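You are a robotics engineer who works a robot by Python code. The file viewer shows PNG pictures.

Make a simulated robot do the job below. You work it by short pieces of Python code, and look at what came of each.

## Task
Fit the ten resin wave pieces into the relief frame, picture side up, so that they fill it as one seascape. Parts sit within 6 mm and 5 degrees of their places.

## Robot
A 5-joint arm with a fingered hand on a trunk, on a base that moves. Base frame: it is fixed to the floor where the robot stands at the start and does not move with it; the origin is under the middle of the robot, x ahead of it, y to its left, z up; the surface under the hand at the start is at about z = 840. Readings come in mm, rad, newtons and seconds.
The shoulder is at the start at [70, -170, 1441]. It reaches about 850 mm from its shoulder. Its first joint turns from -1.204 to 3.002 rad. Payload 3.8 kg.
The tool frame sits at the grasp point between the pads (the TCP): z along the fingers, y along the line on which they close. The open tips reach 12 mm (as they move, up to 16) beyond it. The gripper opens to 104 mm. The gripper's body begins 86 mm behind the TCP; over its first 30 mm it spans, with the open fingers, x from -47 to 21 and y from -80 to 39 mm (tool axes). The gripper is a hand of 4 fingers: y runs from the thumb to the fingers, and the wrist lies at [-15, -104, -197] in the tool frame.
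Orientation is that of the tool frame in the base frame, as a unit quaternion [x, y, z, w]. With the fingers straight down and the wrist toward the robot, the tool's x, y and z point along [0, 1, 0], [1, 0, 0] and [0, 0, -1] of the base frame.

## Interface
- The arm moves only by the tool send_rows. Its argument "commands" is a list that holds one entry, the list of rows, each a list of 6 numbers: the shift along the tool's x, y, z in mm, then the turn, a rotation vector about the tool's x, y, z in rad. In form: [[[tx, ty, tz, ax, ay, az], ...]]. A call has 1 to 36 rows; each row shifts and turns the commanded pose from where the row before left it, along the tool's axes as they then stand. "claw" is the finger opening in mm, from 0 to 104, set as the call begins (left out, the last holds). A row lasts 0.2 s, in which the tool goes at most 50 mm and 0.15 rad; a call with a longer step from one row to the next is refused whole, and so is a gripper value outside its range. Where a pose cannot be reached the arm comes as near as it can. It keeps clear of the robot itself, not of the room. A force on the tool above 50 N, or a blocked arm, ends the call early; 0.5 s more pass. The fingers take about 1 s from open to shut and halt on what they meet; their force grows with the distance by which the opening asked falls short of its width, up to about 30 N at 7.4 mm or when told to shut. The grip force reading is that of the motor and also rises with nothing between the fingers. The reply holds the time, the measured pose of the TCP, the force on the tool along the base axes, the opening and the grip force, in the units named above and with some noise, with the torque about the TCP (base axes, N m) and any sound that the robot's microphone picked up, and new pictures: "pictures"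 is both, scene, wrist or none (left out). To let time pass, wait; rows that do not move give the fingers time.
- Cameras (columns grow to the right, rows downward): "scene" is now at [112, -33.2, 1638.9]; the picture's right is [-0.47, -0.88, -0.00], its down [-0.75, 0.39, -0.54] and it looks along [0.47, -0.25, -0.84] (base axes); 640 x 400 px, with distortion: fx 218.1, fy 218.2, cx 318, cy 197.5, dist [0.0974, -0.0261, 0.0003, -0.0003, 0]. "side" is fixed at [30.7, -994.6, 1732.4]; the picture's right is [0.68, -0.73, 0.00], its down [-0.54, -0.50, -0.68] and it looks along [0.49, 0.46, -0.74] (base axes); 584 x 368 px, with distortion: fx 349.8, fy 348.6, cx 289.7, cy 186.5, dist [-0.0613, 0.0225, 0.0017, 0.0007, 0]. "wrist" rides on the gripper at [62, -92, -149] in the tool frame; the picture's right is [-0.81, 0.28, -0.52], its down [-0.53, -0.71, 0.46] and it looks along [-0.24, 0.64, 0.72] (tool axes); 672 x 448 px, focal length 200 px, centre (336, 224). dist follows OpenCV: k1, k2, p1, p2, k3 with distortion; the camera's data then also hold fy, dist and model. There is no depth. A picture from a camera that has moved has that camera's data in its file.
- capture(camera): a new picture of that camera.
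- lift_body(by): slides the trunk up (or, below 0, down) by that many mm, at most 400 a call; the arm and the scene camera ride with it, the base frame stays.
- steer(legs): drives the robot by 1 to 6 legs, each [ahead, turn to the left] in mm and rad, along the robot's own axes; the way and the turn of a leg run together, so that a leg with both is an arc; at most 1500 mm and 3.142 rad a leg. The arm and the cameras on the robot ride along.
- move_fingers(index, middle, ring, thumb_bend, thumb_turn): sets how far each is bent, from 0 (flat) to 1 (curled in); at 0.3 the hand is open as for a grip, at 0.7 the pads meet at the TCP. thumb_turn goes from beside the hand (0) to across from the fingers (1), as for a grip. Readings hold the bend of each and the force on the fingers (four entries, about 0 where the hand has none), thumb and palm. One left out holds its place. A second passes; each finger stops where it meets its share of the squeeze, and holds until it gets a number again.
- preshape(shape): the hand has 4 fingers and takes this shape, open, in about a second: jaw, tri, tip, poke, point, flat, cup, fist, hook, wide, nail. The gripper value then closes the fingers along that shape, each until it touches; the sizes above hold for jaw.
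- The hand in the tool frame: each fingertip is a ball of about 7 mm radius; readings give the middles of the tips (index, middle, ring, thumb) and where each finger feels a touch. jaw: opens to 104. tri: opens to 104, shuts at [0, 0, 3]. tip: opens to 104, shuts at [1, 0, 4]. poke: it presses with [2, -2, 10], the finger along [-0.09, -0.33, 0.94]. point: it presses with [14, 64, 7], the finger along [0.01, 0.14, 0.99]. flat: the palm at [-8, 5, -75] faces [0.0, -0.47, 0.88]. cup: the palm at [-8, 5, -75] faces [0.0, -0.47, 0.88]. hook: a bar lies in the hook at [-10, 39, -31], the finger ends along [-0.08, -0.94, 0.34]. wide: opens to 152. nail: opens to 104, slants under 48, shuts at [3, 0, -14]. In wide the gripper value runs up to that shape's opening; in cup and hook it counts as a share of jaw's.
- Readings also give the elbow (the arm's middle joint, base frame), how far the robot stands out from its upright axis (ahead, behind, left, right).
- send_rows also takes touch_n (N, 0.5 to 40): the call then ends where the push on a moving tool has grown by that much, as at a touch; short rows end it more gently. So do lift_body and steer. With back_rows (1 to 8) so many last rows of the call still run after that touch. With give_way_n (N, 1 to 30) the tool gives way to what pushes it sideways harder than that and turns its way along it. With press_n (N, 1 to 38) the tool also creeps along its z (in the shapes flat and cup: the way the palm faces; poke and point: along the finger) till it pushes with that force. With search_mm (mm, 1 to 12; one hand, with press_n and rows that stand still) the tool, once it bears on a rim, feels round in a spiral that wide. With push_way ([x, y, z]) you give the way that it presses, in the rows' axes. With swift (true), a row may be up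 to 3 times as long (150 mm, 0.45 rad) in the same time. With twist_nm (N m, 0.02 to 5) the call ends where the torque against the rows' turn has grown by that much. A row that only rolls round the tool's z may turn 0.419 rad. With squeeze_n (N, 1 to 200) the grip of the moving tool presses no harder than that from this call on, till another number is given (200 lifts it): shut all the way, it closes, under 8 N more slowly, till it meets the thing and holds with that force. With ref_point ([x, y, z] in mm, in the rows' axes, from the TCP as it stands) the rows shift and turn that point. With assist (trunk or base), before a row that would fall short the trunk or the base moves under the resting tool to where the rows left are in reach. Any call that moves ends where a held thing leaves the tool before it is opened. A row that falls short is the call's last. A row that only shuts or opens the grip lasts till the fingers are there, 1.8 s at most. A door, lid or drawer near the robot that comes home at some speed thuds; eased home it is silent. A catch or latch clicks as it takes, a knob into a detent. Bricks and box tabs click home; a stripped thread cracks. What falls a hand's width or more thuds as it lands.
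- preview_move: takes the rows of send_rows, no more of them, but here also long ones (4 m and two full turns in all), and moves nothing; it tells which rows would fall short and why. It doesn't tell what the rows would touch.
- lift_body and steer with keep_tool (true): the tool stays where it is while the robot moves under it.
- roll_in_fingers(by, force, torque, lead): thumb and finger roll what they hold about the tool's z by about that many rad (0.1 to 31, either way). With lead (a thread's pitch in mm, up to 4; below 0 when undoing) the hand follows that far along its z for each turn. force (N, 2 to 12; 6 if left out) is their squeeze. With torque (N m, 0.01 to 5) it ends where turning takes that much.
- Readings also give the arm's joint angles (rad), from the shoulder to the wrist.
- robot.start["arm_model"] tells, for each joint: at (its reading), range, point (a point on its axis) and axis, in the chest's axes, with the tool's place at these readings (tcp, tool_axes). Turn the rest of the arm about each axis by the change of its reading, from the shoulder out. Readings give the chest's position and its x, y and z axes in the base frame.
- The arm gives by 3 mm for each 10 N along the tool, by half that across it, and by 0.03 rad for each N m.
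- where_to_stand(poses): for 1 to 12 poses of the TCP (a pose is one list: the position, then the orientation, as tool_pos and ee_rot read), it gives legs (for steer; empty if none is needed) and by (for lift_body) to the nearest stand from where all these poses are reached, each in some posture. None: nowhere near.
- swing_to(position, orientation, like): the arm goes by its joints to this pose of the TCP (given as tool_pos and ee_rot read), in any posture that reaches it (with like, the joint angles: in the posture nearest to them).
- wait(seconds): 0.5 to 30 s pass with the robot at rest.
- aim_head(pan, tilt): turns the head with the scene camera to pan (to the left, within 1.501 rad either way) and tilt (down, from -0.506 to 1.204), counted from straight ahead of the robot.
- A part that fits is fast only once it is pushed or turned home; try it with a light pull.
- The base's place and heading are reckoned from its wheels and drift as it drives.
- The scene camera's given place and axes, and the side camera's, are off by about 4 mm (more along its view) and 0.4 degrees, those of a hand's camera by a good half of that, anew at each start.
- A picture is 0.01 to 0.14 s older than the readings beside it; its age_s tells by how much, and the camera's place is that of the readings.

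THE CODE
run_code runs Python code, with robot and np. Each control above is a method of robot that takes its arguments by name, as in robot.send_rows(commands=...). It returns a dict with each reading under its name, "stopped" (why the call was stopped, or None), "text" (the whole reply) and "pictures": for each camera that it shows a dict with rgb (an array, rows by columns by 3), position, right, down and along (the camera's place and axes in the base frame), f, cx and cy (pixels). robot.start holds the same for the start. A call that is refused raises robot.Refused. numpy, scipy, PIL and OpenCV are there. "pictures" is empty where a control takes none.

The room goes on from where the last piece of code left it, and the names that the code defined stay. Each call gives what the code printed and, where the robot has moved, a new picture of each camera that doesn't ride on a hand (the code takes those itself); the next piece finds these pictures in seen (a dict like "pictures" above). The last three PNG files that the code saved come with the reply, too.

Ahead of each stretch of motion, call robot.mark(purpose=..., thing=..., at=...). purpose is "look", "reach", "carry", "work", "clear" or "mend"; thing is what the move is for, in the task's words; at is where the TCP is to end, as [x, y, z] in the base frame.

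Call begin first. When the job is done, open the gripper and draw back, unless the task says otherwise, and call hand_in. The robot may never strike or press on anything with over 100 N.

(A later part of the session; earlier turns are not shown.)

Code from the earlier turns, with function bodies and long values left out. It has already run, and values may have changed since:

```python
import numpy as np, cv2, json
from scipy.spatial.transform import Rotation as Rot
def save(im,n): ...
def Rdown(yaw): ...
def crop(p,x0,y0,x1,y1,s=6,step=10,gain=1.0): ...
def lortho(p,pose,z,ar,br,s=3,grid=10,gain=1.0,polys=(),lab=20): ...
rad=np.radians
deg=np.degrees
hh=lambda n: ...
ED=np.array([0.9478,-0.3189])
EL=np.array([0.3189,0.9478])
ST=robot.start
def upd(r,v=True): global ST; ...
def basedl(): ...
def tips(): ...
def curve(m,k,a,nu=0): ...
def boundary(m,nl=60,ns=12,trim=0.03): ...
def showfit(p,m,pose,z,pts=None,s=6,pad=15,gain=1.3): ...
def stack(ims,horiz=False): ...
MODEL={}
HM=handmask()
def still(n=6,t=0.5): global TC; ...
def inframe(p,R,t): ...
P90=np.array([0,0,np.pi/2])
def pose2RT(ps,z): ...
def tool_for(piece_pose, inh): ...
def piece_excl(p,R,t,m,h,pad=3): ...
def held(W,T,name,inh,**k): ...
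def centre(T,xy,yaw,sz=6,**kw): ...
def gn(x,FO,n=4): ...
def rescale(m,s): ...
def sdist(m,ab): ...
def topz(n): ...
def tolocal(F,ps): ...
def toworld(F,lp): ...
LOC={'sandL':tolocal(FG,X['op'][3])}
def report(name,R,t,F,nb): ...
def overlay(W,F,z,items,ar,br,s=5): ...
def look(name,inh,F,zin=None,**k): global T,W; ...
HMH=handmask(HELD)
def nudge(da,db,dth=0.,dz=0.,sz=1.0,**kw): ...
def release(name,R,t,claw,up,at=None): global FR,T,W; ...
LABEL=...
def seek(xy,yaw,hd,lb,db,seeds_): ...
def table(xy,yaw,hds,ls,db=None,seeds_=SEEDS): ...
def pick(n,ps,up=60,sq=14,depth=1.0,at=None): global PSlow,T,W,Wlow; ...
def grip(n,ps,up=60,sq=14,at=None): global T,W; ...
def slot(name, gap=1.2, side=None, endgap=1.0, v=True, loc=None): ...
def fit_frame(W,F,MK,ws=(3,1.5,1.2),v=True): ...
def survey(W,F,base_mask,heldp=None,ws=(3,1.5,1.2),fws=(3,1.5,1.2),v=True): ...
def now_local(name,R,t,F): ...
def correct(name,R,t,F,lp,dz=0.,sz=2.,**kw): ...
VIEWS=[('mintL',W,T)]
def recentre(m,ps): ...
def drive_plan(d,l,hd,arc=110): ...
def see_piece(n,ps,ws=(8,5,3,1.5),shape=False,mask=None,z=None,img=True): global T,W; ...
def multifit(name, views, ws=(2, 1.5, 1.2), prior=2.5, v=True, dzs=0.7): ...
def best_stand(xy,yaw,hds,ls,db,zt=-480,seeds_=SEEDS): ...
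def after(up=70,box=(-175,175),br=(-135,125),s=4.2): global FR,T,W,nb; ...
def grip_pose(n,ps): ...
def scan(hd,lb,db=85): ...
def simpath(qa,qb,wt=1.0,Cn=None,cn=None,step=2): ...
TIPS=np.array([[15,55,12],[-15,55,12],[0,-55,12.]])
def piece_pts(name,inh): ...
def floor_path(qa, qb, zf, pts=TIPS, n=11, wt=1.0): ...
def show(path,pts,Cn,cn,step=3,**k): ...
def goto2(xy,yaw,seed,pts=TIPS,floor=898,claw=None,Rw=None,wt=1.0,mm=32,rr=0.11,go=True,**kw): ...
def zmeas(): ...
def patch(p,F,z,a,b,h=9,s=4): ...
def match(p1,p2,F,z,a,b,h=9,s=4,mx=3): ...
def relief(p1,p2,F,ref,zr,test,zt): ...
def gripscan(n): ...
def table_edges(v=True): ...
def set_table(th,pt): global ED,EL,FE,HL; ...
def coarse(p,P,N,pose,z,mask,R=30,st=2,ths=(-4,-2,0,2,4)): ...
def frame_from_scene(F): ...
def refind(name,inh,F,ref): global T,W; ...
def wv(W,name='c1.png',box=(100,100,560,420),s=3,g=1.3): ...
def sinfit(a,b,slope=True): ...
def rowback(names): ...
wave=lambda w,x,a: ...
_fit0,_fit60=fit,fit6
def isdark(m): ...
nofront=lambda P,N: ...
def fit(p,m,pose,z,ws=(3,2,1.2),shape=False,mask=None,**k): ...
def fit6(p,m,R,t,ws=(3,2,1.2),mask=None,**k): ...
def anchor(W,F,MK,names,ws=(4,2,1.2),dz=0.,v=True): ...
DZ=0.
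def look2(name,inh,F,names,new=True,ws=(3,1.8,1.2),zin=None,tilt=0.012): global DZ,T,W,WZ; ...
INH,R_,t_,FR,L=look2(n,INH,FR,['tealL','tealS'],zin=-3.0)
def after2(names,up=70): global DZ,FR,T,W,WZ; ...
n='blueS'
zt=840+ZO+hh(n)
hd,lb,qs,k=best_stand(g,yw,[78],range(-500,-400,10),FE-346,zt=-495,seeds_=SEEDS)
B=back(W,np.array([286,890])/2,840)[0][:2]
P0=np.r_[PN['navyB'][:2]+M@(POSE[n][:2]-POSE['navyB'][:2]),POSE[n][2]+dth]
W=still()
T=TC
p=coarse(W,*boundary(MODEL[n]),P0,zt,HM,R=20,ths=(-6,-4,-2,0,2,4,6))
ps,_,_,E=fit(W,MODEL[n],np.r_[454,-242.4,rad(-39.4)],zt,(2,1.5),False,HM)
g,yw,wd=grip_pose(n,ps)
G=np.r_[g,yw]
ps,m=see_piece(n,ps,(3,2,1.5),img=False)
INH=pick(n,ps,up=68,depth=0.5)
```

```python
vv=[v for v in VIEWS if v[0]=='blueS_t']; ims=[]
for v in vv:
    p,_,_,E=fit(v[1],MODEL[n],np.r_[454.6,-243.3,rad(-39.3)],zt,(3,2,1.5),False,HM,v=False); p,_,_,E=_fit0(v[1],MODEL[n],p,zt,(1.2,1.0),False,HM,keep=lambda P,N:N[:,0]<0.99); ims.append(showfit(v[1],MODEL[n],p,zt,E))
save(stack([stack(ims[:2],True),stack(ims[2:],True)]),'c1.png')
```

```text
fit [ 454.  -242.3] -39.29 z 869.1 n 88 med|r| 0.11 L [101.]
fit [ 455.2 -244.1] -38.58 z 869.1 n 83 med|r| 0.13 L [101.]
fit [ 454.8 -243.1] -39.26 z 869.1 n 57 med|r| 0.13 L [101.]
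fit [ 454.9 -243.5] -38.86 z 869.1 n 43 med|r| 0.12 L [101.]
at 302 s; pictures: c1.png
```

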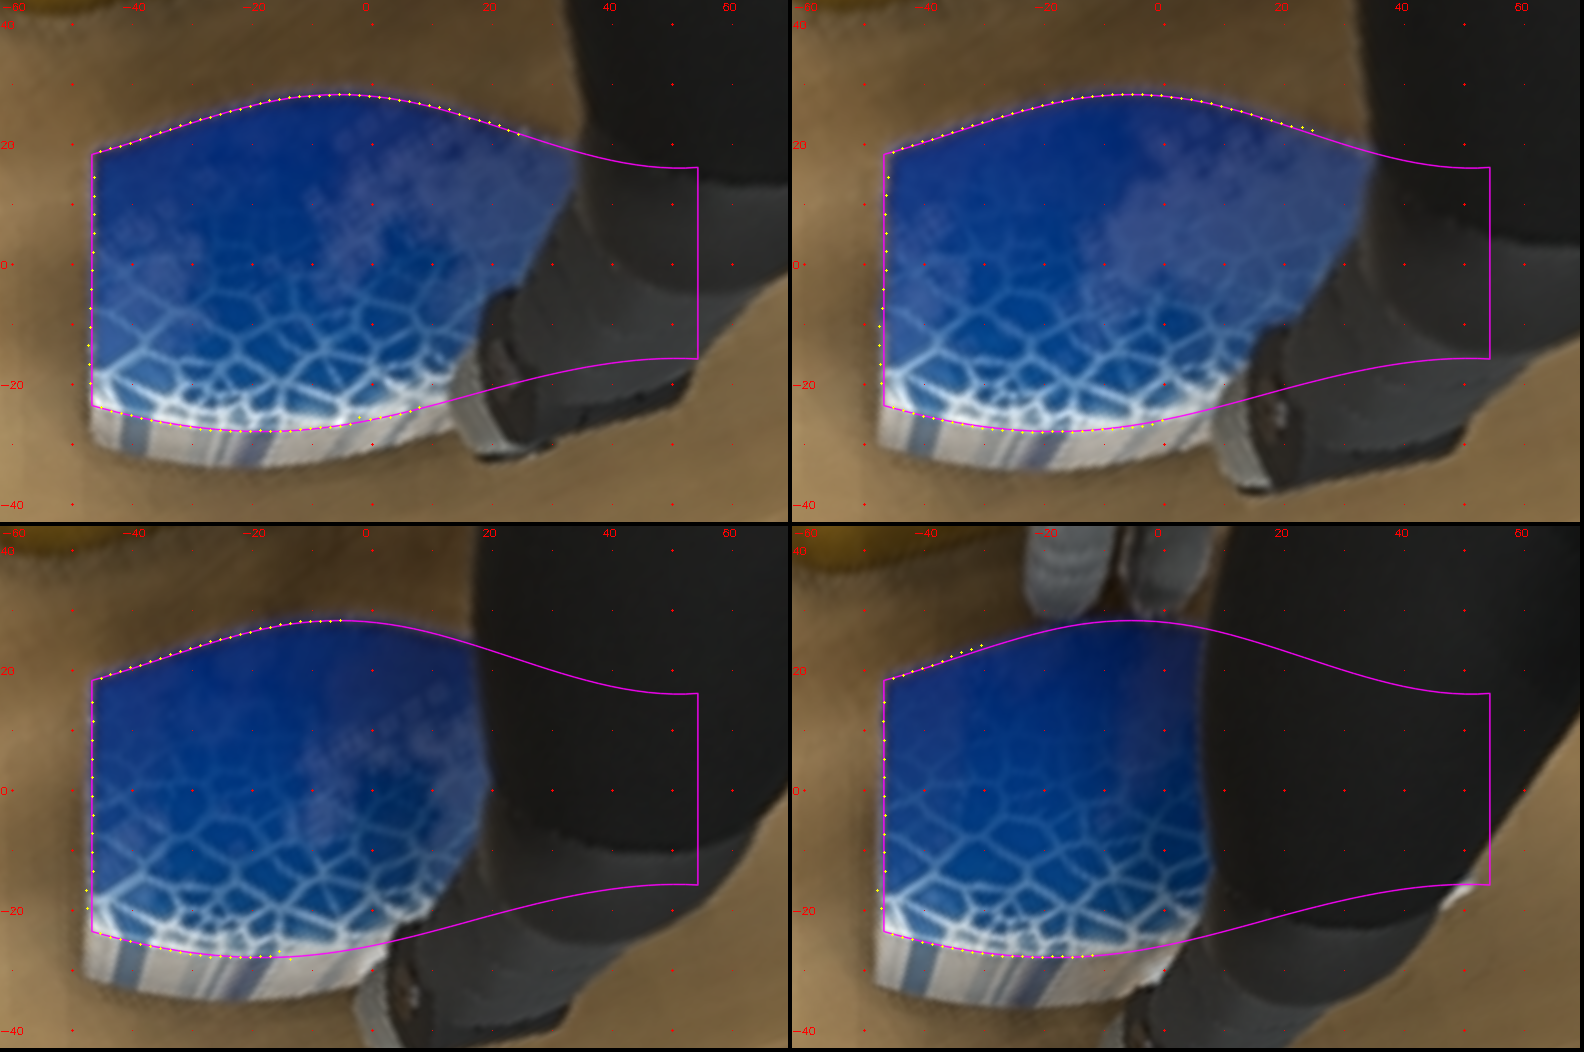

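```python
m=MODEL[n]; ak=np.linspace(-46.8,52.1,7); MODEL[n]=dict(a=ak[[0,-1]],f=curve(m,'f',ak),b=curve(m,'b',ak))
def fit6(p,m,R,t,ws=(3,2,1.2),mask=None,**k):
    if isdark(m) and 'keep' not in k:
        z0=t[2]; R,t,E=_fit60(p,m,R,t,ws,mask,**dict(k,keep=nofront,v=False)); t=p['position']+(t-p['position'])*(z0-p['position'][2])/(t[2]-p['position'][2]) if k.get('zs',2)<1 else t
        return _fit60(p,m,R,t,(1.2,1.0),mask,**k)
    return _fit60(p,m,R,t,ws,mask,**k)
def setz(inh,zin):
    cam=T[1].T@(W['position']-T[0]); return (inh[0],cam+(inh[1]-cam)*(zin-cam[2])/(inh[1][2]-cam[2]))
INH,R_,t_,E=held(W,T,n,setz(INH,-3.0),tilt=0.012,zs=0.5); print(INH[1].round(1))
FR=FR+np.r_[-4,-3,rad(-0.5)]; lp=np.r_[-104.5,45.4,0]; xy,Rw=tool_for(toworld(FR,lp),INH); ty=np.arctan2(Rw[1,1],Rw[0,1]); print(deg(ty),xy@ED,xy@EL)
table(xy,ty,[58,62,66,70],range(-920,-740,15),FE-346)
```

```text
fit6 [ 451.1 -242.2  937. ] th -40.52 tilt a,b [-0.77 -2.04] n 43 med 0.1
[-2.9 -3.3 -3. ]
-8.635729564921899 807.1761262207638 -372.91975437565037
58 -845:-362/0.09/r0.8 -830:-416/0.11/r0.8 -815:-452/0.11/r0.8 -800:-480/0.10/r0.8 -785:-504/0.10/r0.8 -770:-523/0.09/r0.8
62 -860:-391/0.12/r0.8 -845:-431/0.12/r0.8 -830:-461/0.12/r0.8 -815:-484/0.11/r0.8 -800:-503/0.10/r0.8
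66 -890:-345/0.10/r0.8 -875:-398/0.13/r0.8 -860:-431/0.13/r0.8 -845:-456/0.12/r0.8
70 -905:-343/0.12/r0.8 -890:-389/0.15/r0.8 -875:-418/0.15/r0.8
at 302 s; pictures: none, as the robot has not moved
```

```python
hd,lb,qs,k=best_stand(xy,ty,[63],range(-860,-800,5),FE-346,zt=-465)
robot.mark(purpose='carry',thing=LABEL[n],at=[float(xy[0]),float(xy[1]),893.])
upd(robot.steer(legs=drive_plan(FE-346,lb,hd))); print(basedl())
INH,R_,t_,FR,nb=refind(n,INH,FR,['mintL','mintS'])
save(overlay(W,FR,topz('tealL'),[(k,nb[k]) for k in ('tealL','tealS')],(-175,175),(-135,125),4),'c1.png')
```

```text
stand (63, -830, array([ 0.803,  0.69 ,  0.303, -0.762,  0.826]), {'z': -467, 'sv': np.float64(0.114), 'mg': np.float64(0.27), 'el': 306})
legs [[-110.0, -0.188], [-143.071, 0.0], [-110.0, -0.077]] max d 112
t 305.4 stop None tcp [363.1, -730.9, 933.4] yaw/tilt [-50.85, -0.1, -0.4] F [-0.8, 0.0, -0.8] w 47.1 13.8 base [-210.9, -815.2, 1.102] chestz 1458.0
[ 105.46 -835.41   63.14]
fit6 [ 355.2 -724.3  941.8] th -54.47 tilt a,b [-1.39 18.51] n 36 med 0.2
coarse 13.1 [-2  4] 2
frame [ 544.4 -739.8] -12.78 {'Lo': (70, -0.07), 'Ro': (7, -1.14), 'Bo': (70, -0.0)}
   sandL [-57.2 -88.6] 1.24 ends [-150.5   36.4] n 96 moved [-0.8  0.1] 1.37
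   sandS [ 92.7 -84.5] -0.45 ends [ 36.8 148.5] n 49 moved [-2.   1.6] -0.87
   mintL [ 55.6 -45.1] 0.51 ends [-37.8 148.5] n 121 moved [-1.9 -0.6] -0.24
   mintS [-94.4 -44.9] -0.01 ends [-150.6  -37.6] n 144 moved [-1.1 -1.9] 1.71
   tealL [-62.2  -0.2] -0.41 ends [-150.    25.2] n 144 moved [-1.1 -0.8] -0.36
   tealS [85.3  0.4] -0.41 ends [ 24.6 148.4] n 137 moved [-1.4 -0.6] -0.24
   blueL [47.7 45.2] 0.0 ends [-52.4 145.5] n 69 moved [-1.3 -1. ] 0.03
at 306 s; pictures: scene, side, c1.png
```

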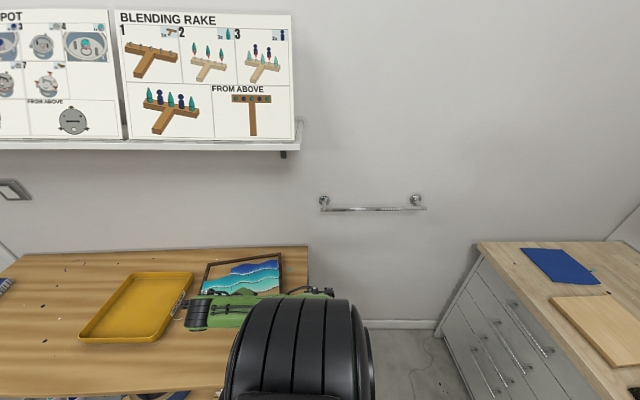

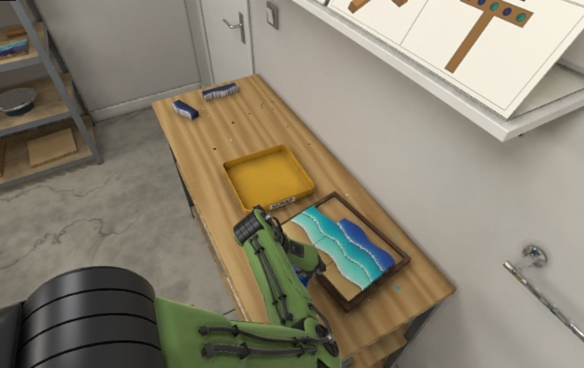

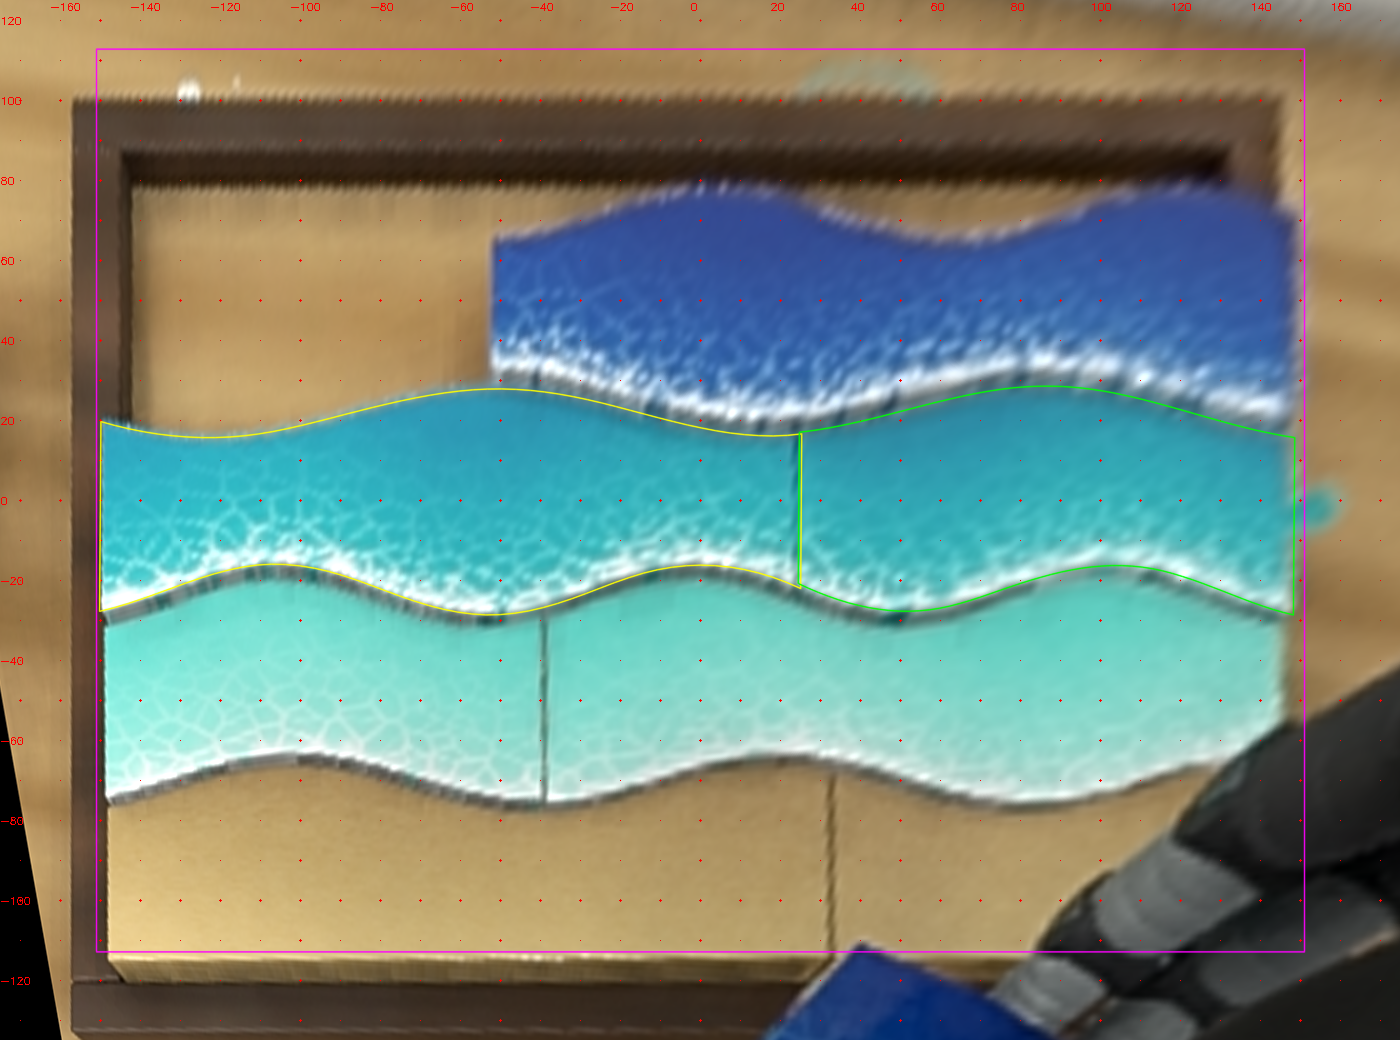

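```python
def mk_inh(t,dth): return (Rdown(0.).T@pose2RT(np.r_[0,0,rad(dth)],0)[0],np.array(t,float))
INH=mk_inh([-3.0,-2.9,-3.0],-4.7); INH0=INH
save(showfit(inframe(W,T[1]@INH[0],T[1]@INH[1]+T[0]),MODEL[n],P90,0),'c1.png'); tips()
def held_planar(W,T,name,inh,ws=(1.5,1.2,1.0)):
    c=inframe(W,T[1]@inh[0],T[1]@inh[1]+T[0]); p,_,_,E=_fit0(c,MODEL[name],P90,0,ws,False,HMH,v=False); d=p-P90
    print('  in hand moved',d[:2].round(2),round(deg(d[2]),2),'n',len(E))
    return (inh[0]@Rot.from_rotvec([0,0,d[2]]).as_matrix(),inh[1]+inh[0]@np.r_[d[:2],0]),E
i2,E=held_planar(W,T,n,INH); print(i2[1])
```

```text
tips [[8.6, 29.1, 3.8], [-9.9, 29.6, 4.4], [-25.6, -4.6, -65.8], [-1.0, -33.8, 2.5]] bend [0.52, 0.53, 1.0, 0.52, 1.0] ff [7.1, 6.7, 0.0, 0.0, 13.5, 0.1]
  in hand moved [ 0.13 -0.71] -0.64 n 42
[-3.069 -3.613 -3.   ]
at 306 s; pictures: c1.png
```

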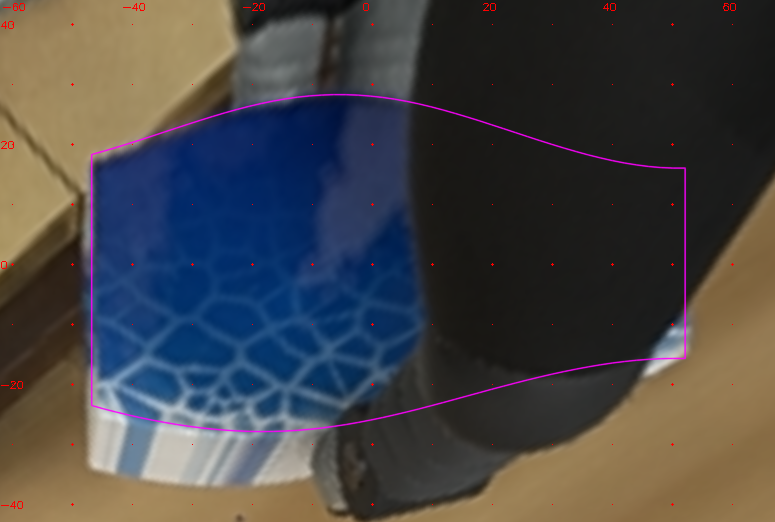

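```python
INH=i2; MODEL[n]['a'][1]+=0.4
def look3(name,inh,F,names,new=True,ws=(3,1.8,1.2)):
    global W,T,DZ,WZ
    if new: W=still(); T=TC
    inh,E=held_planar(W,T,name,inh); R,t=T[1]@inh[0],T[1]@inh[1]+T[0]; MK=np.maximum(HMH,piece_excl(W,R,t,MODEL[name],hh(name)-1,2))
    F,DZ,L=anchor(W,F,MK,names,ws,DZ); t=t+[0,0,DZ]; WZ=dict(W,position=W['position']+[0,0,DZ]); nb={k:toworld(F,L[k]) for k in L}
    cur=now_local(name,R,t,F); print('  inh',inh[1].round(1),'true tcp z',round(T[0][2]+DZ,1),'F',ST['ft_force'],'now',cur[:2].round(1),round(deg(cur[2]),2),'ends',(cur[0]+MODEL[name]['a']).round(1)); report(name,R,t,F,nb)
    return inh,R,t,F,L
DZ=0.; INH,R_,t_,FR,L=look3(n,INH,FR,['tealL','tealS','blueL'],new=False)
for k in L: LOC[k]=(LOC[k]+L[k])/2
lp=np.r_[LOC['blueL'][0]+MODEL['blueL']['a'][0]-1.5-MODEL[n]['a'][1],45.6,0.]; xy,Rw=tool_for(toworld(FR,lp),INH)
goto2(xy,0,qs,piece_pts(n,INH),floor=902,Rw=Rw,rr=0.09)
upd(robot.lift_body(by=float(918-ST['tool_pos'][2])))
INH,R_,t_,FR,L=look3(n,INH,FR,['tealL','blueL'],ws=(5,2.5,1.2)); print(lp); wv(W)
```

```text
in hand moved [-0.1  -0.06] -0.13 n 44
frame [ 546.  -739.6] -12.8 dz 1.2 {'Lo': (70, -0.1), 'Ro': (6, -0.22), 'Bo': (69, 0.31), 'tealL': (132, -0.11), 'tealS': (128, 0.07), 'blueL': (123, 0.14)}
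   tealL [-61.9  -0.4] -0.33 ends [-149.7   25.5] moved [-0.8 -1. ] -0.28
   tealS [86.2  0.1] -0.15 ends [ 25.5 149.4] moved [-0.5 -0.8] 0.02
   blueL [48.8 45.5] -0.03 ends [-51.3 146.5] moved [-0.3 -0.6] -0.01
  inh [-3.  -3.7 -3. ] true tcp z 934.9 F [-0.1, -0.5, -1.3] now [  33.2 -184.4] -43.47 ends [-13.6  85.7]
   top  front [ -56.3  -69.2  -82.1  -91.1 -100.  -107.9 -118.9] back [-95.9 -83.9 -67.7 -54.3 -41.9 -34.1 -25.9] z [938.  938.1]
   bot  front [ -56.4  -69.4  -82.3  -91.2 -100.2 -108.  -119.1] back [-96.  -84.1 -67.9 -54.5 -42.1 -34.3 -26.1] z [913.  913.1]
[ 0.85  0.7   0.27 -0.76  0.78] {'z': -452, 'sv': np.float64(0.117), 'mg': np.float64(0.23), 'el': 304} rows 14 lowest 910 max tilt 0.5 end z 1004
t 309.5 stop None tcp [619.2, -645.2, 1004.7] yaw/tilt [-7.22, 0.08, -0.09] F [0.1, 0.0, -1.2] w 46.8 15.0 base [-210.9, -815.2, 1.102] chestz 1458.1
t 311.1 stop None tcp [619.9, -646.3, 918.1] yaw/tilt [-7.22, 0.09, 0.08] F [0.9, -0.5, -1.2] w 46.8 14.0 base [-210.9, -815.2, 1.102] chestz 1371.1
  in hand moved [-1.16  0.4 ] 0.43 n 44
frame [ 540.2 -739.1] -12.9 dz -1.6 {'Lo': (60, -0.01), 'Bo': (12, -0.17), 'tealL': (123, 0.08), 'blueL': (123, -0.16)}
   tealL [-62.3   1.5] -0.07 ends [-150.1   25.1] moved [-0.8  1.4] 0.12
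   blueL [47.6 46.3] -0.28 ends [-52.5 145.4] moved [-1.3  0.5] -0.25
  inh [-1.9 -3.2 -3. ] true tcp z 915.3 F [0.4, -0.9, -1.5] now [-105.7   52.2] 0.56 ends [-152.5  -53.2]
   top  front [7.6 6.9 7.1 7.1 7.3 7.6 7.4] right [0.6 6.5] left [-1.7 -1.3] z [918.4 918.3]
   bot  front [7.6 6.9 7.1 7.1 7.3 7.6 7.4] right [0.6 6.5] left [-1.7 -1.3] z [893.4 893.3]
[-105.182   45.6      0.   ]
at 312 s; pictures: scene, side, c1.png
```

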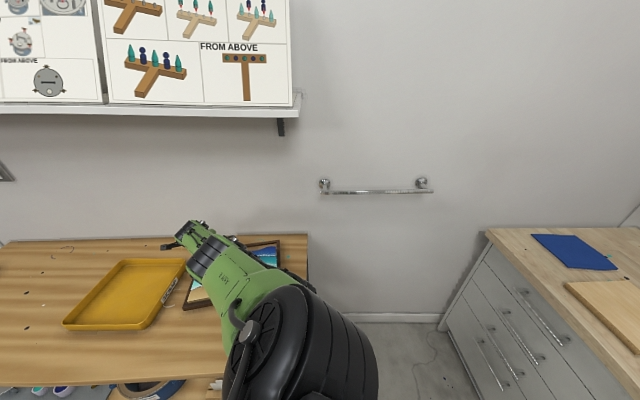

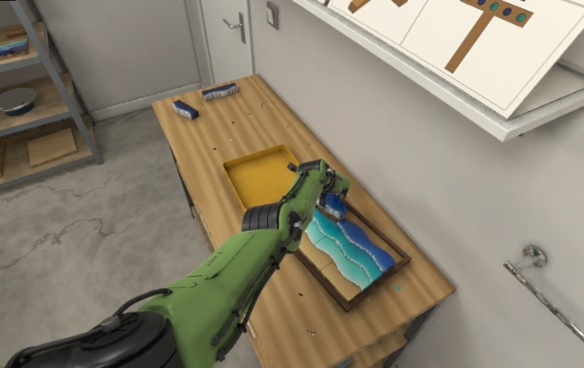

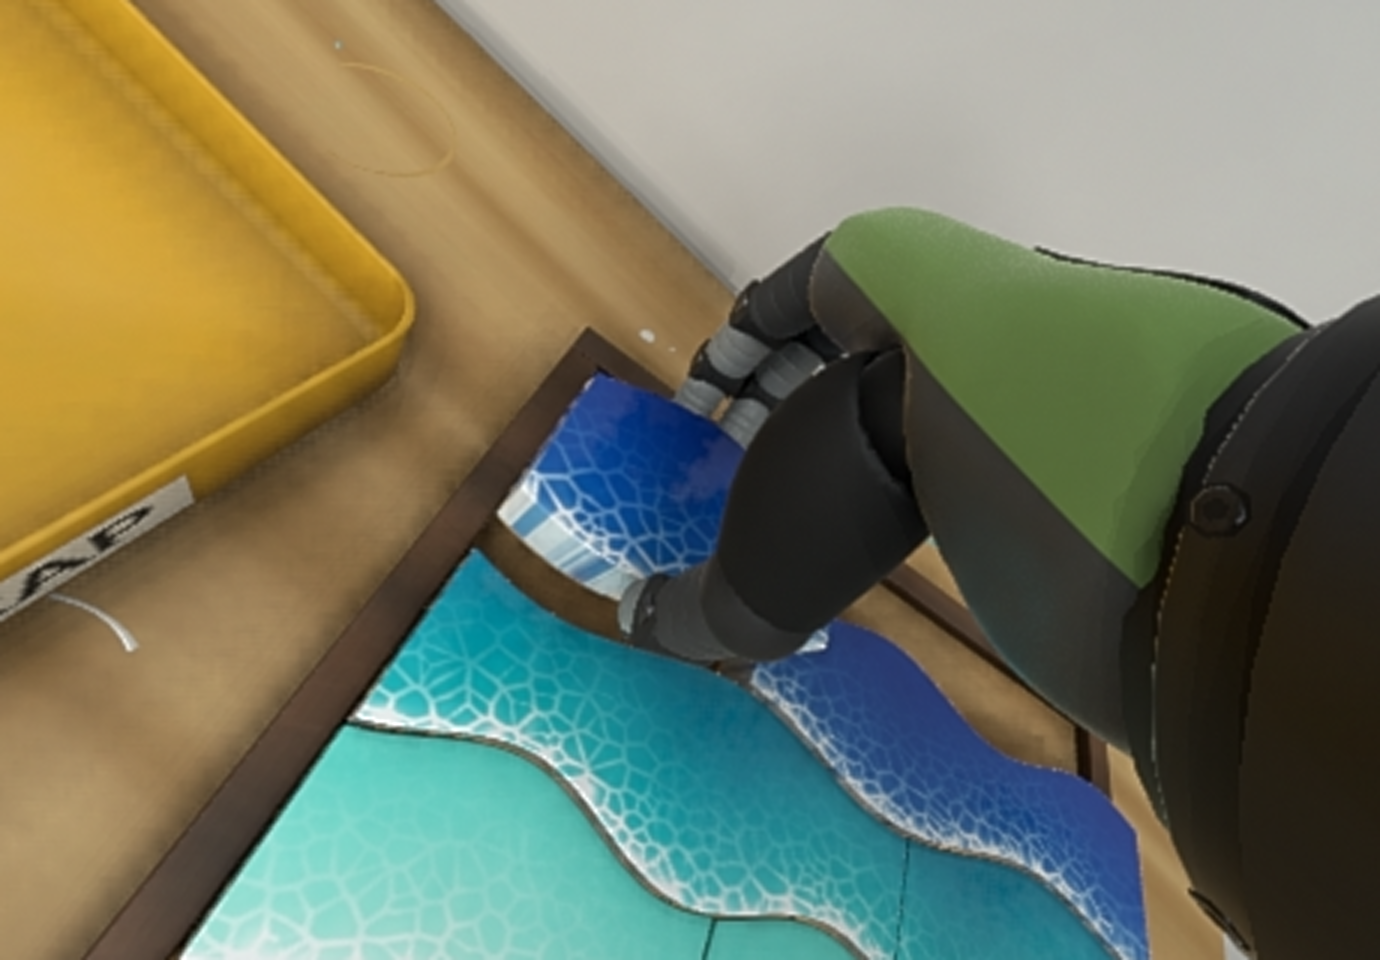

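```python
nudge(-2.0,-4.8,-0.5,0,sz=6)
upd(robot.lift_body(by=float(893.3-0.5*DZ-ST['tool_pos'][2]),touch_n=3))
INH,R_,t_,FR,L=look3(n,INH,FR,['tealL','blueL'],ws=(4,2,1.2)); wv(W)
save(stack([crop(W,235,205,325,305,8,0,1.3),crop(W,325,285,400,345,8,0,1.3)],True),'c2.png')
```

```text
fine dz -3.1 tilt [-0.02  0.14] xy err [ 0. -0.]
t 312.7 stop None tcp [614.5, -640.1, 916.5] yaw/tilt [-7.87, -0.09, -0.08] F [1.2, 0.6, -1.3] w 46.8 14.3 base [-210.9, -815.2, 1.102] chestz 1371.9
t 314.8 stop None tcp [614.1, -642.1, 892.8] yaw/tilt [-7.87, 0.08, -0.09] F [-1.0, -0.1, -1.2] w 46.8 13.9 base [-210.9, -815.2, 1.102] chestz 1349.7
  in hand moved [-0.29 -0.61] 0.29 n 46
frame [ 541.1 -738.6] -12.87 dz -0.7 {'Lo': (60, -0.01), 'Bo': (5, -0.27), 'tealL': (88, 0.07), 'blueL': (73, -0.1)}
   tealL [-62.1   0.9] -0.05 ends [-149.9   25.3] moved [-0.6  0.8] 0.14
   blueL [49.  46.1] -0.18 ends [-51.1 146.8] moved [0.1 0.3] -0.15
  inh [-1.5 -3.7 -3. ] true tcp z 891.9 F [0.1, 0.3, -0.7] now [-108.8   45.9] 0.39 ends [-155.6  -56.3]
   top  front [5.9 0.9 1.7 2.3 2.6 2.6 1.8] right [5.1 5.4] left [-4.8 -4.5] z [895.  894.9]
   bot  front [5.9 0.8 1.6 2.2 2.6 2.6 1.7] right [5.1 5.4] left [-4.8 -4.5] z [870.  869.9]
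at 315 s; pictures: scene, side, c1.png, c2.png
```

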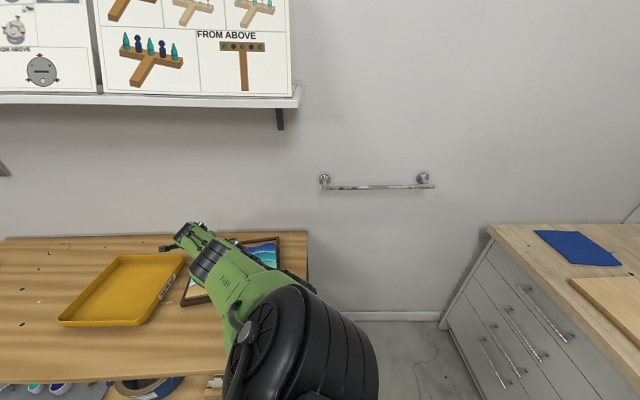

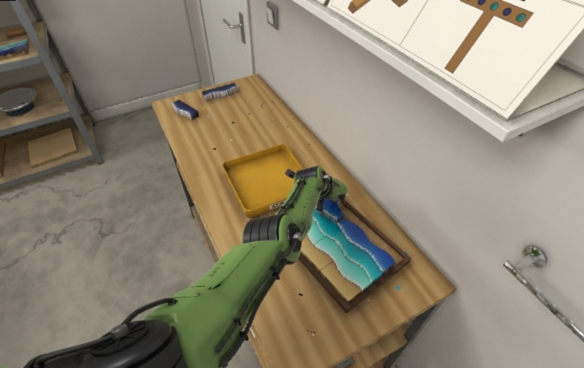

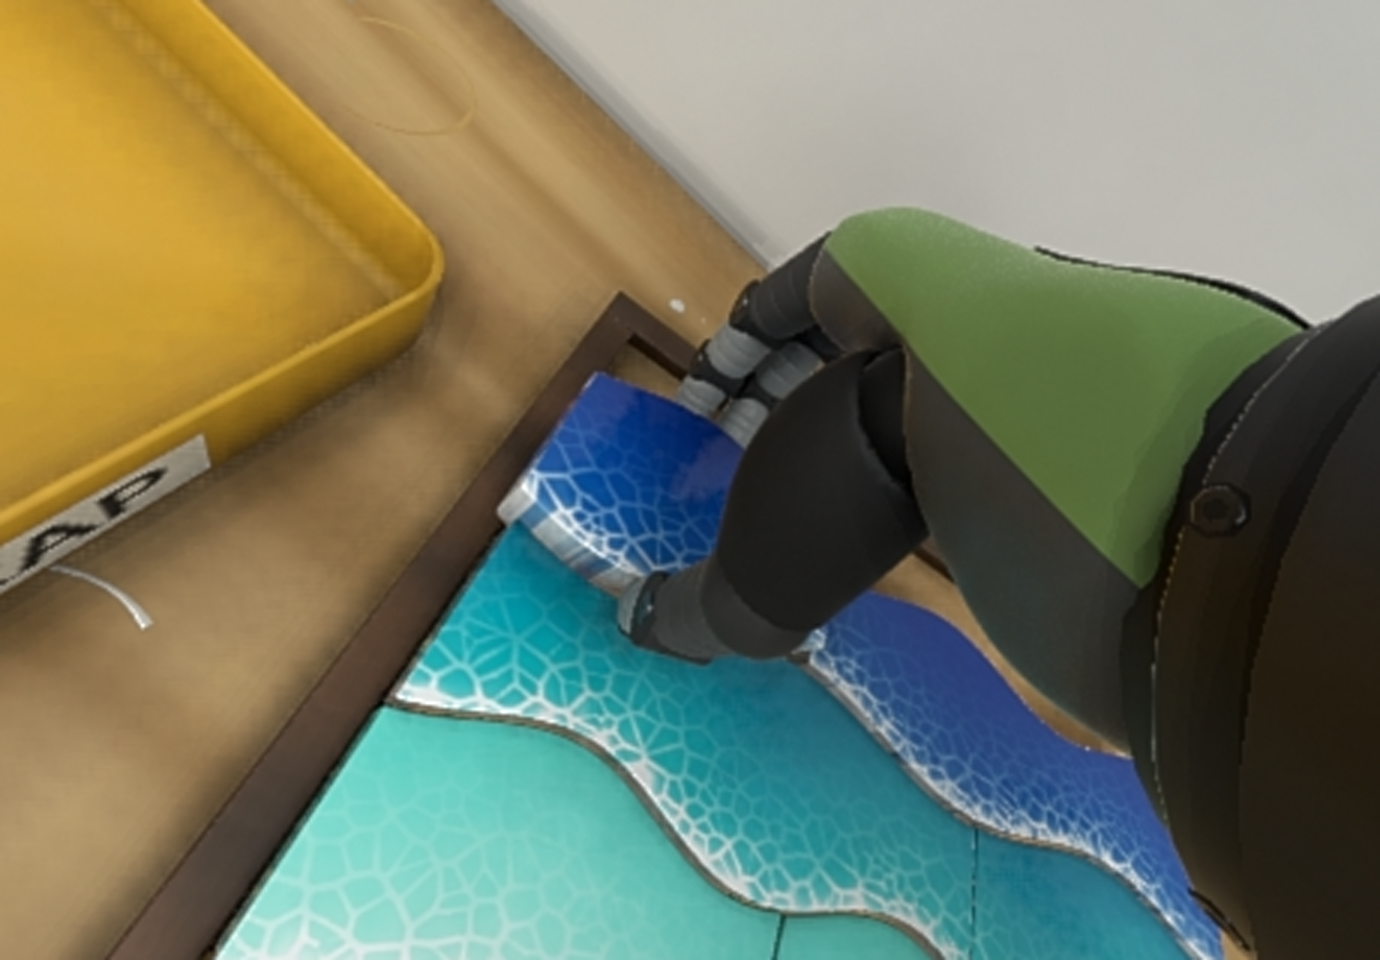

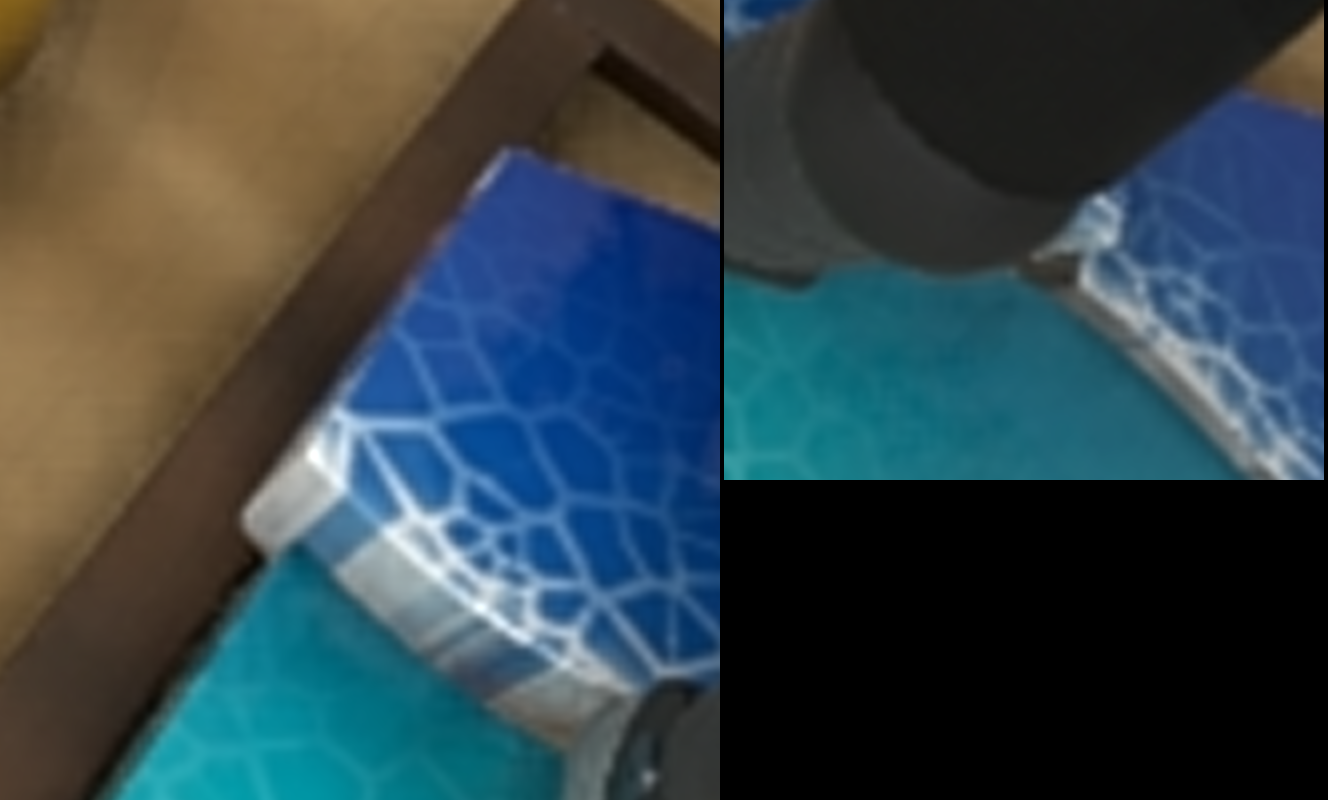

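```python
nudge(6.4,-1.4,-0.4,0.9,sz=0.3,touch_n=5)
INH,R_,t_,FR,L=look3(n,INH,FR,['tealL','blueL'],ws=(3,2,1.2))
save(stack([crop(W,235,205,325,305,8,0,1.3),crop(W,325,285,400,345,8,0,1.3)],True),'c2.png')
```

```text
fine dz 0.8 tilt [-0.63  1.41] xy err [ 0. -0.]
t 316.2 stop None tcp [612.8, -646.6, 893.8] yaw/tilt [-8.19, -1.39, -0.14] F [0.3, 1.3, -1.5] w 46.8 13.5 base [-210.9, -815.2, 1.102] chestz 1349.7
  in hand moved [-0.94  0.12] -0.9 n 44
frame [ 540.6 -738.8] -12.89 dz -0.5 {'Lo': (60, -0.02), 'Bo': (6, -0.3), 'tealL': (89, 0.12), 'blueL': (85, -0.31)}
   tealL [-62.6   2.1] 0.02 ends [-150.5   24.8] moved [-1.2  2. ] 0.21
   blueL [49.7 46.2] 0.19 ends [-50.4 147.5] moved [0.8 0.4] 0.22
  inh [-0.6 -3.5 -3. ] true tcp z 891.5 F [0.8, 1.5, -1.6] now [-103.5   45.9] -0.95 ends [-150.3  -51. ]
   top  front [ 2.   1.4  0.8  0.3 -0.2 -0.3 -0.8] right [1.3 0.7] left [ 0.7 -0. ] z [893.3 896. ]
   bot  front [ 1.9  1.4  0.7  0.2 -0.3 -0.4 -0.9] right [0.7 0.1] left [1.3 0.7] z [868.3 871. ]
at 317 s; pictures: scene, side, c2.png
```

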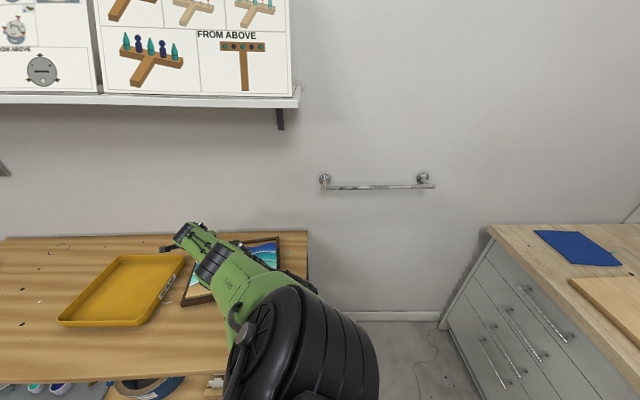

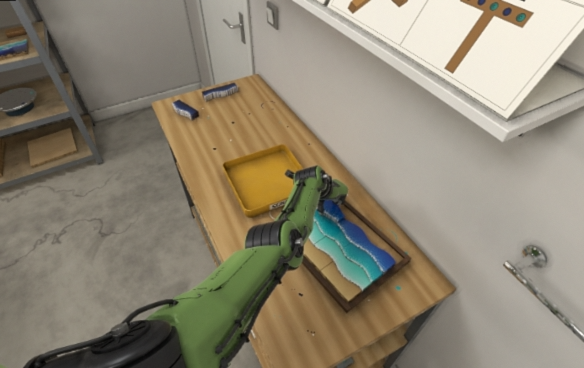

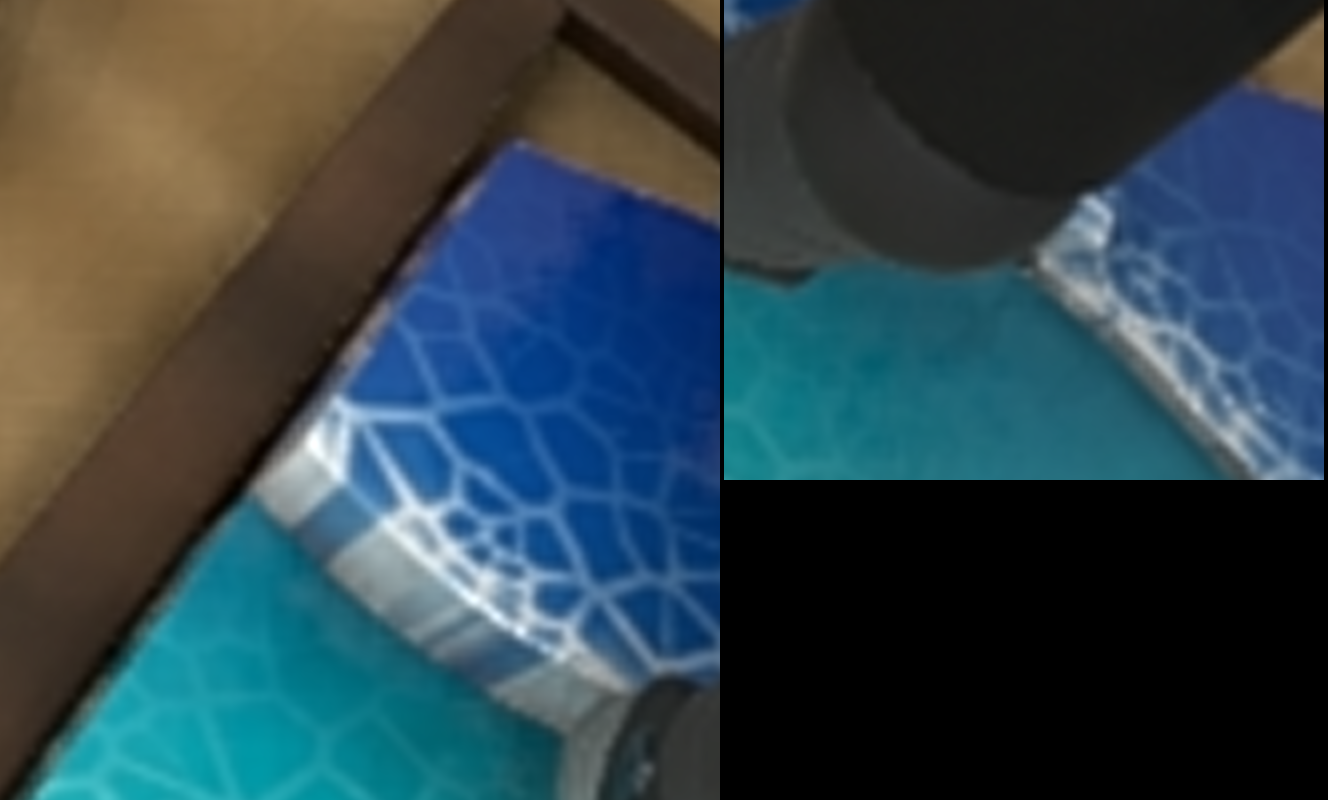

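```python
nudge(2.0,0.0,0.4,0.5,sz=0.8,touch_n=5)
INH,R_,t_,FR,L=look3(n,INH,FR,['tealL','blueL'],ws=(3,2,1.2))
save(stack([crop(W,235,205,325,305,8,0,1.3),crop(W,440,320,520,420,8,0,1.3)],True),'c2.png')
```

```text
fine dz 0.3 tilt [-0.28  0.6 ] xy err [ 0. -0.]
t 317.6 stop None tcp [612.8, -647.3, 894.5] yaw/tilt [-7.7, -2.02, 0.22] F [0.2, 4.0, -1.6] w 46.8 14.1 base [-210.9, -815.1, 1.102] chestz 1350.1
  in hand moved [-0.72  0.24] -0.89 n 44
frame [ 540.2 -737.9] -12.69 dz -0.8 {'Lo': (60, -0.02), 'Bo': (6, -0.36), 'tealL': (84, 0.13), 'blueL': (94, -0.32)}
   tealL [-62.6   2.3] 0.05 ends [-150.4   24.8] moved [-1.1  2.1] 0.24
   blueL [49.7 46.5] 0.06 ends [-50.5 147.4] moved [0.7 0.7] 0.09
  inh [ 0.1 -3.2 -3. ] true tcp z 891.9 F [2.5, 3.9, -0.2] now [-103.2   47. ] -1.31 ends [-150.   -50.7]
   top  front [ 3.1  2.4  1.7  1.   0.6  0.4 -0.3] right [1.2 0.5] left [ 0.9 -0. ] z [893.1 896.7]
   bot  front [ 3.2  2.7  1.7  1.   0.5  0.3 -0.2] right [ 0.3 -0. ] left [1.8 0.9] z [868.1 871.7]
at 318 s; pictures: scene, side, c2.png
```

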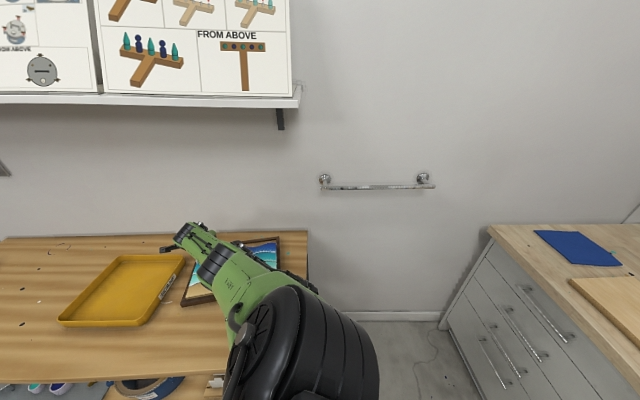

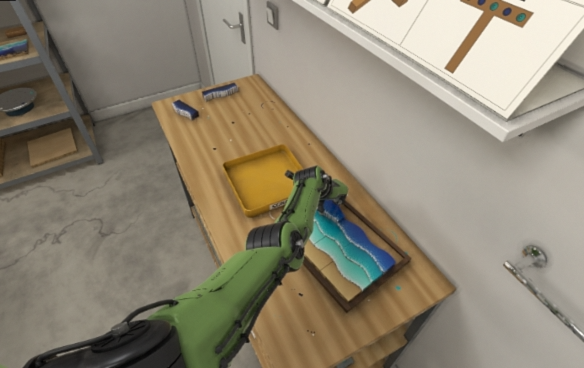

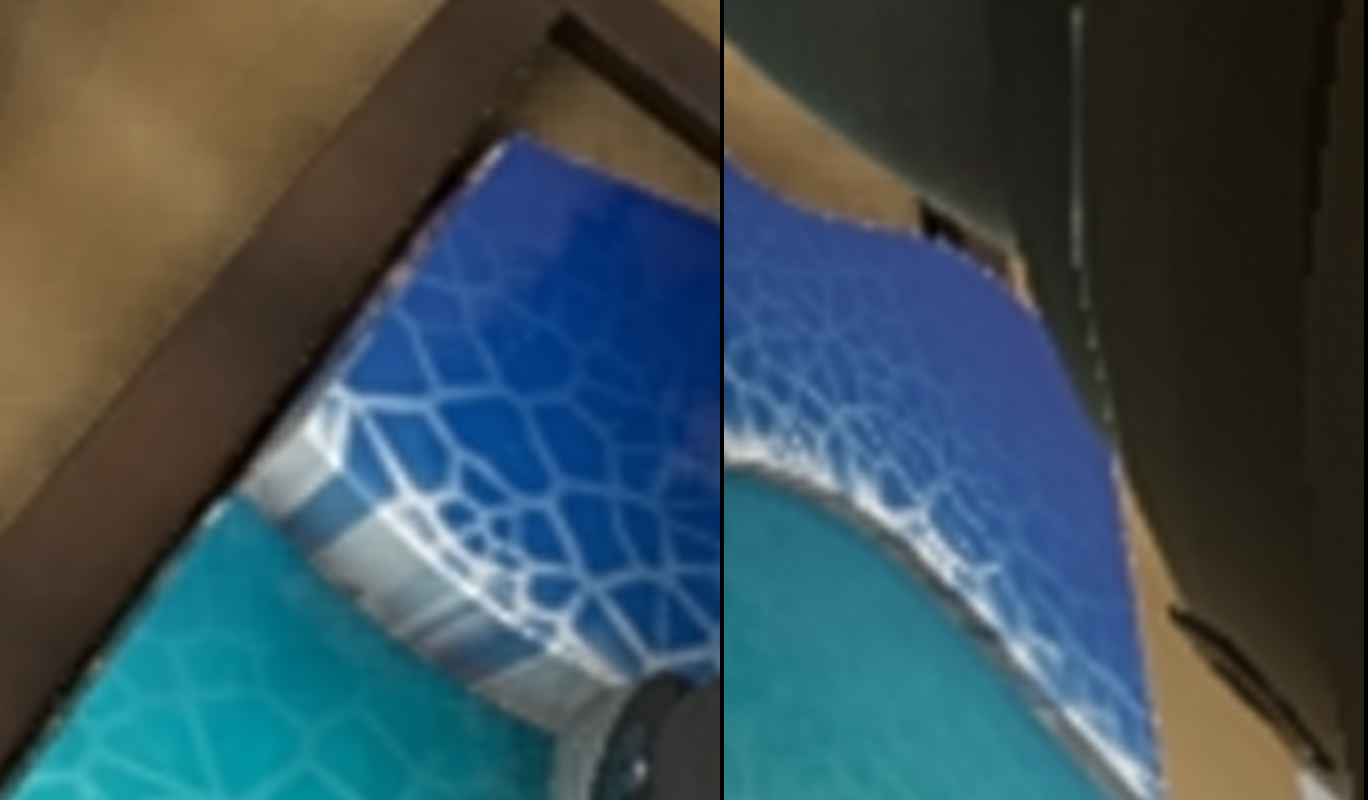

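```python
Wref=[v for v in VIEWS if v[0] is None][-1][1]; Fref=np.r_[543.8,-735.3,rad(-13.0)]; Wref=dict(Wref,position=Wref['position']+[0,0,-0.7])
def toF(p,F):
    R,t=pose2RT(F,0); return inframe(p,R,t)
def moved(p1,F1,p2,F2,groups):
    c1,c2=toF(p1,F1),toF(p2,F2)
    for nm,z,Ls in groups:
        print(nm,[(q,r[0].round(1).tolist()) for q in Ls for r in [match(c1,c2,P90,z,*q,mx=4)] if r and r[1]>0.55])
GR=[('mint',878,[(-130,-45),(-100,-48),(-70,-52),(-20,-55),(20,-48),(60,-55)]),('tealL',881.1,[(-135,-12),(-110,-3),(-85,-8),(-55,-12),(-20,-6),(10,-3)]),('tealS',881.1,[(45,-12),(75,-8),(100,-3)]),('blueL',884.1,[(-35,40),(-10,33),(20,30),(45,32),(135,32)])]
moved(Wref,Fref,WZ,FR,GR)
save(overlay(WZ,FR,881.1,[('tealL',toworld(FR,L['tealL']))],(-175,175),(-75,125),4),'c1.png')
```

```text
mint [((-100, -48), [-1.3, 2.0]), ((-70, -52), [-1.7, 2.1])]
tealL [((-135, -12), [-1.0, 1.6]), ((-110, -3), [-1.1, 1.6]), ((-85, -8), [-1.3, 1.6]), ((-55, -12), [-1.5, 1.4]), ((-20, -6), [-1.9, 1.4]), ((10, -3), [-2.0, 1.4])]
tealS [((45, -12), [-2.4, 1.0]), ((75, -8), [-2.5, 1.1]), ((100, -3), [-2.5, 0.9])]
blueL [((-35, 40), [1.0, 0.3]), ((-10, 33), [0.5, 0.5]), ((20, 30), [0.3, 0.7]), ((45, 32), [0.0, 0.7]), ((135, 32), [-0.7, 0.9])]
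at 318 s; pictures: c1.png
```

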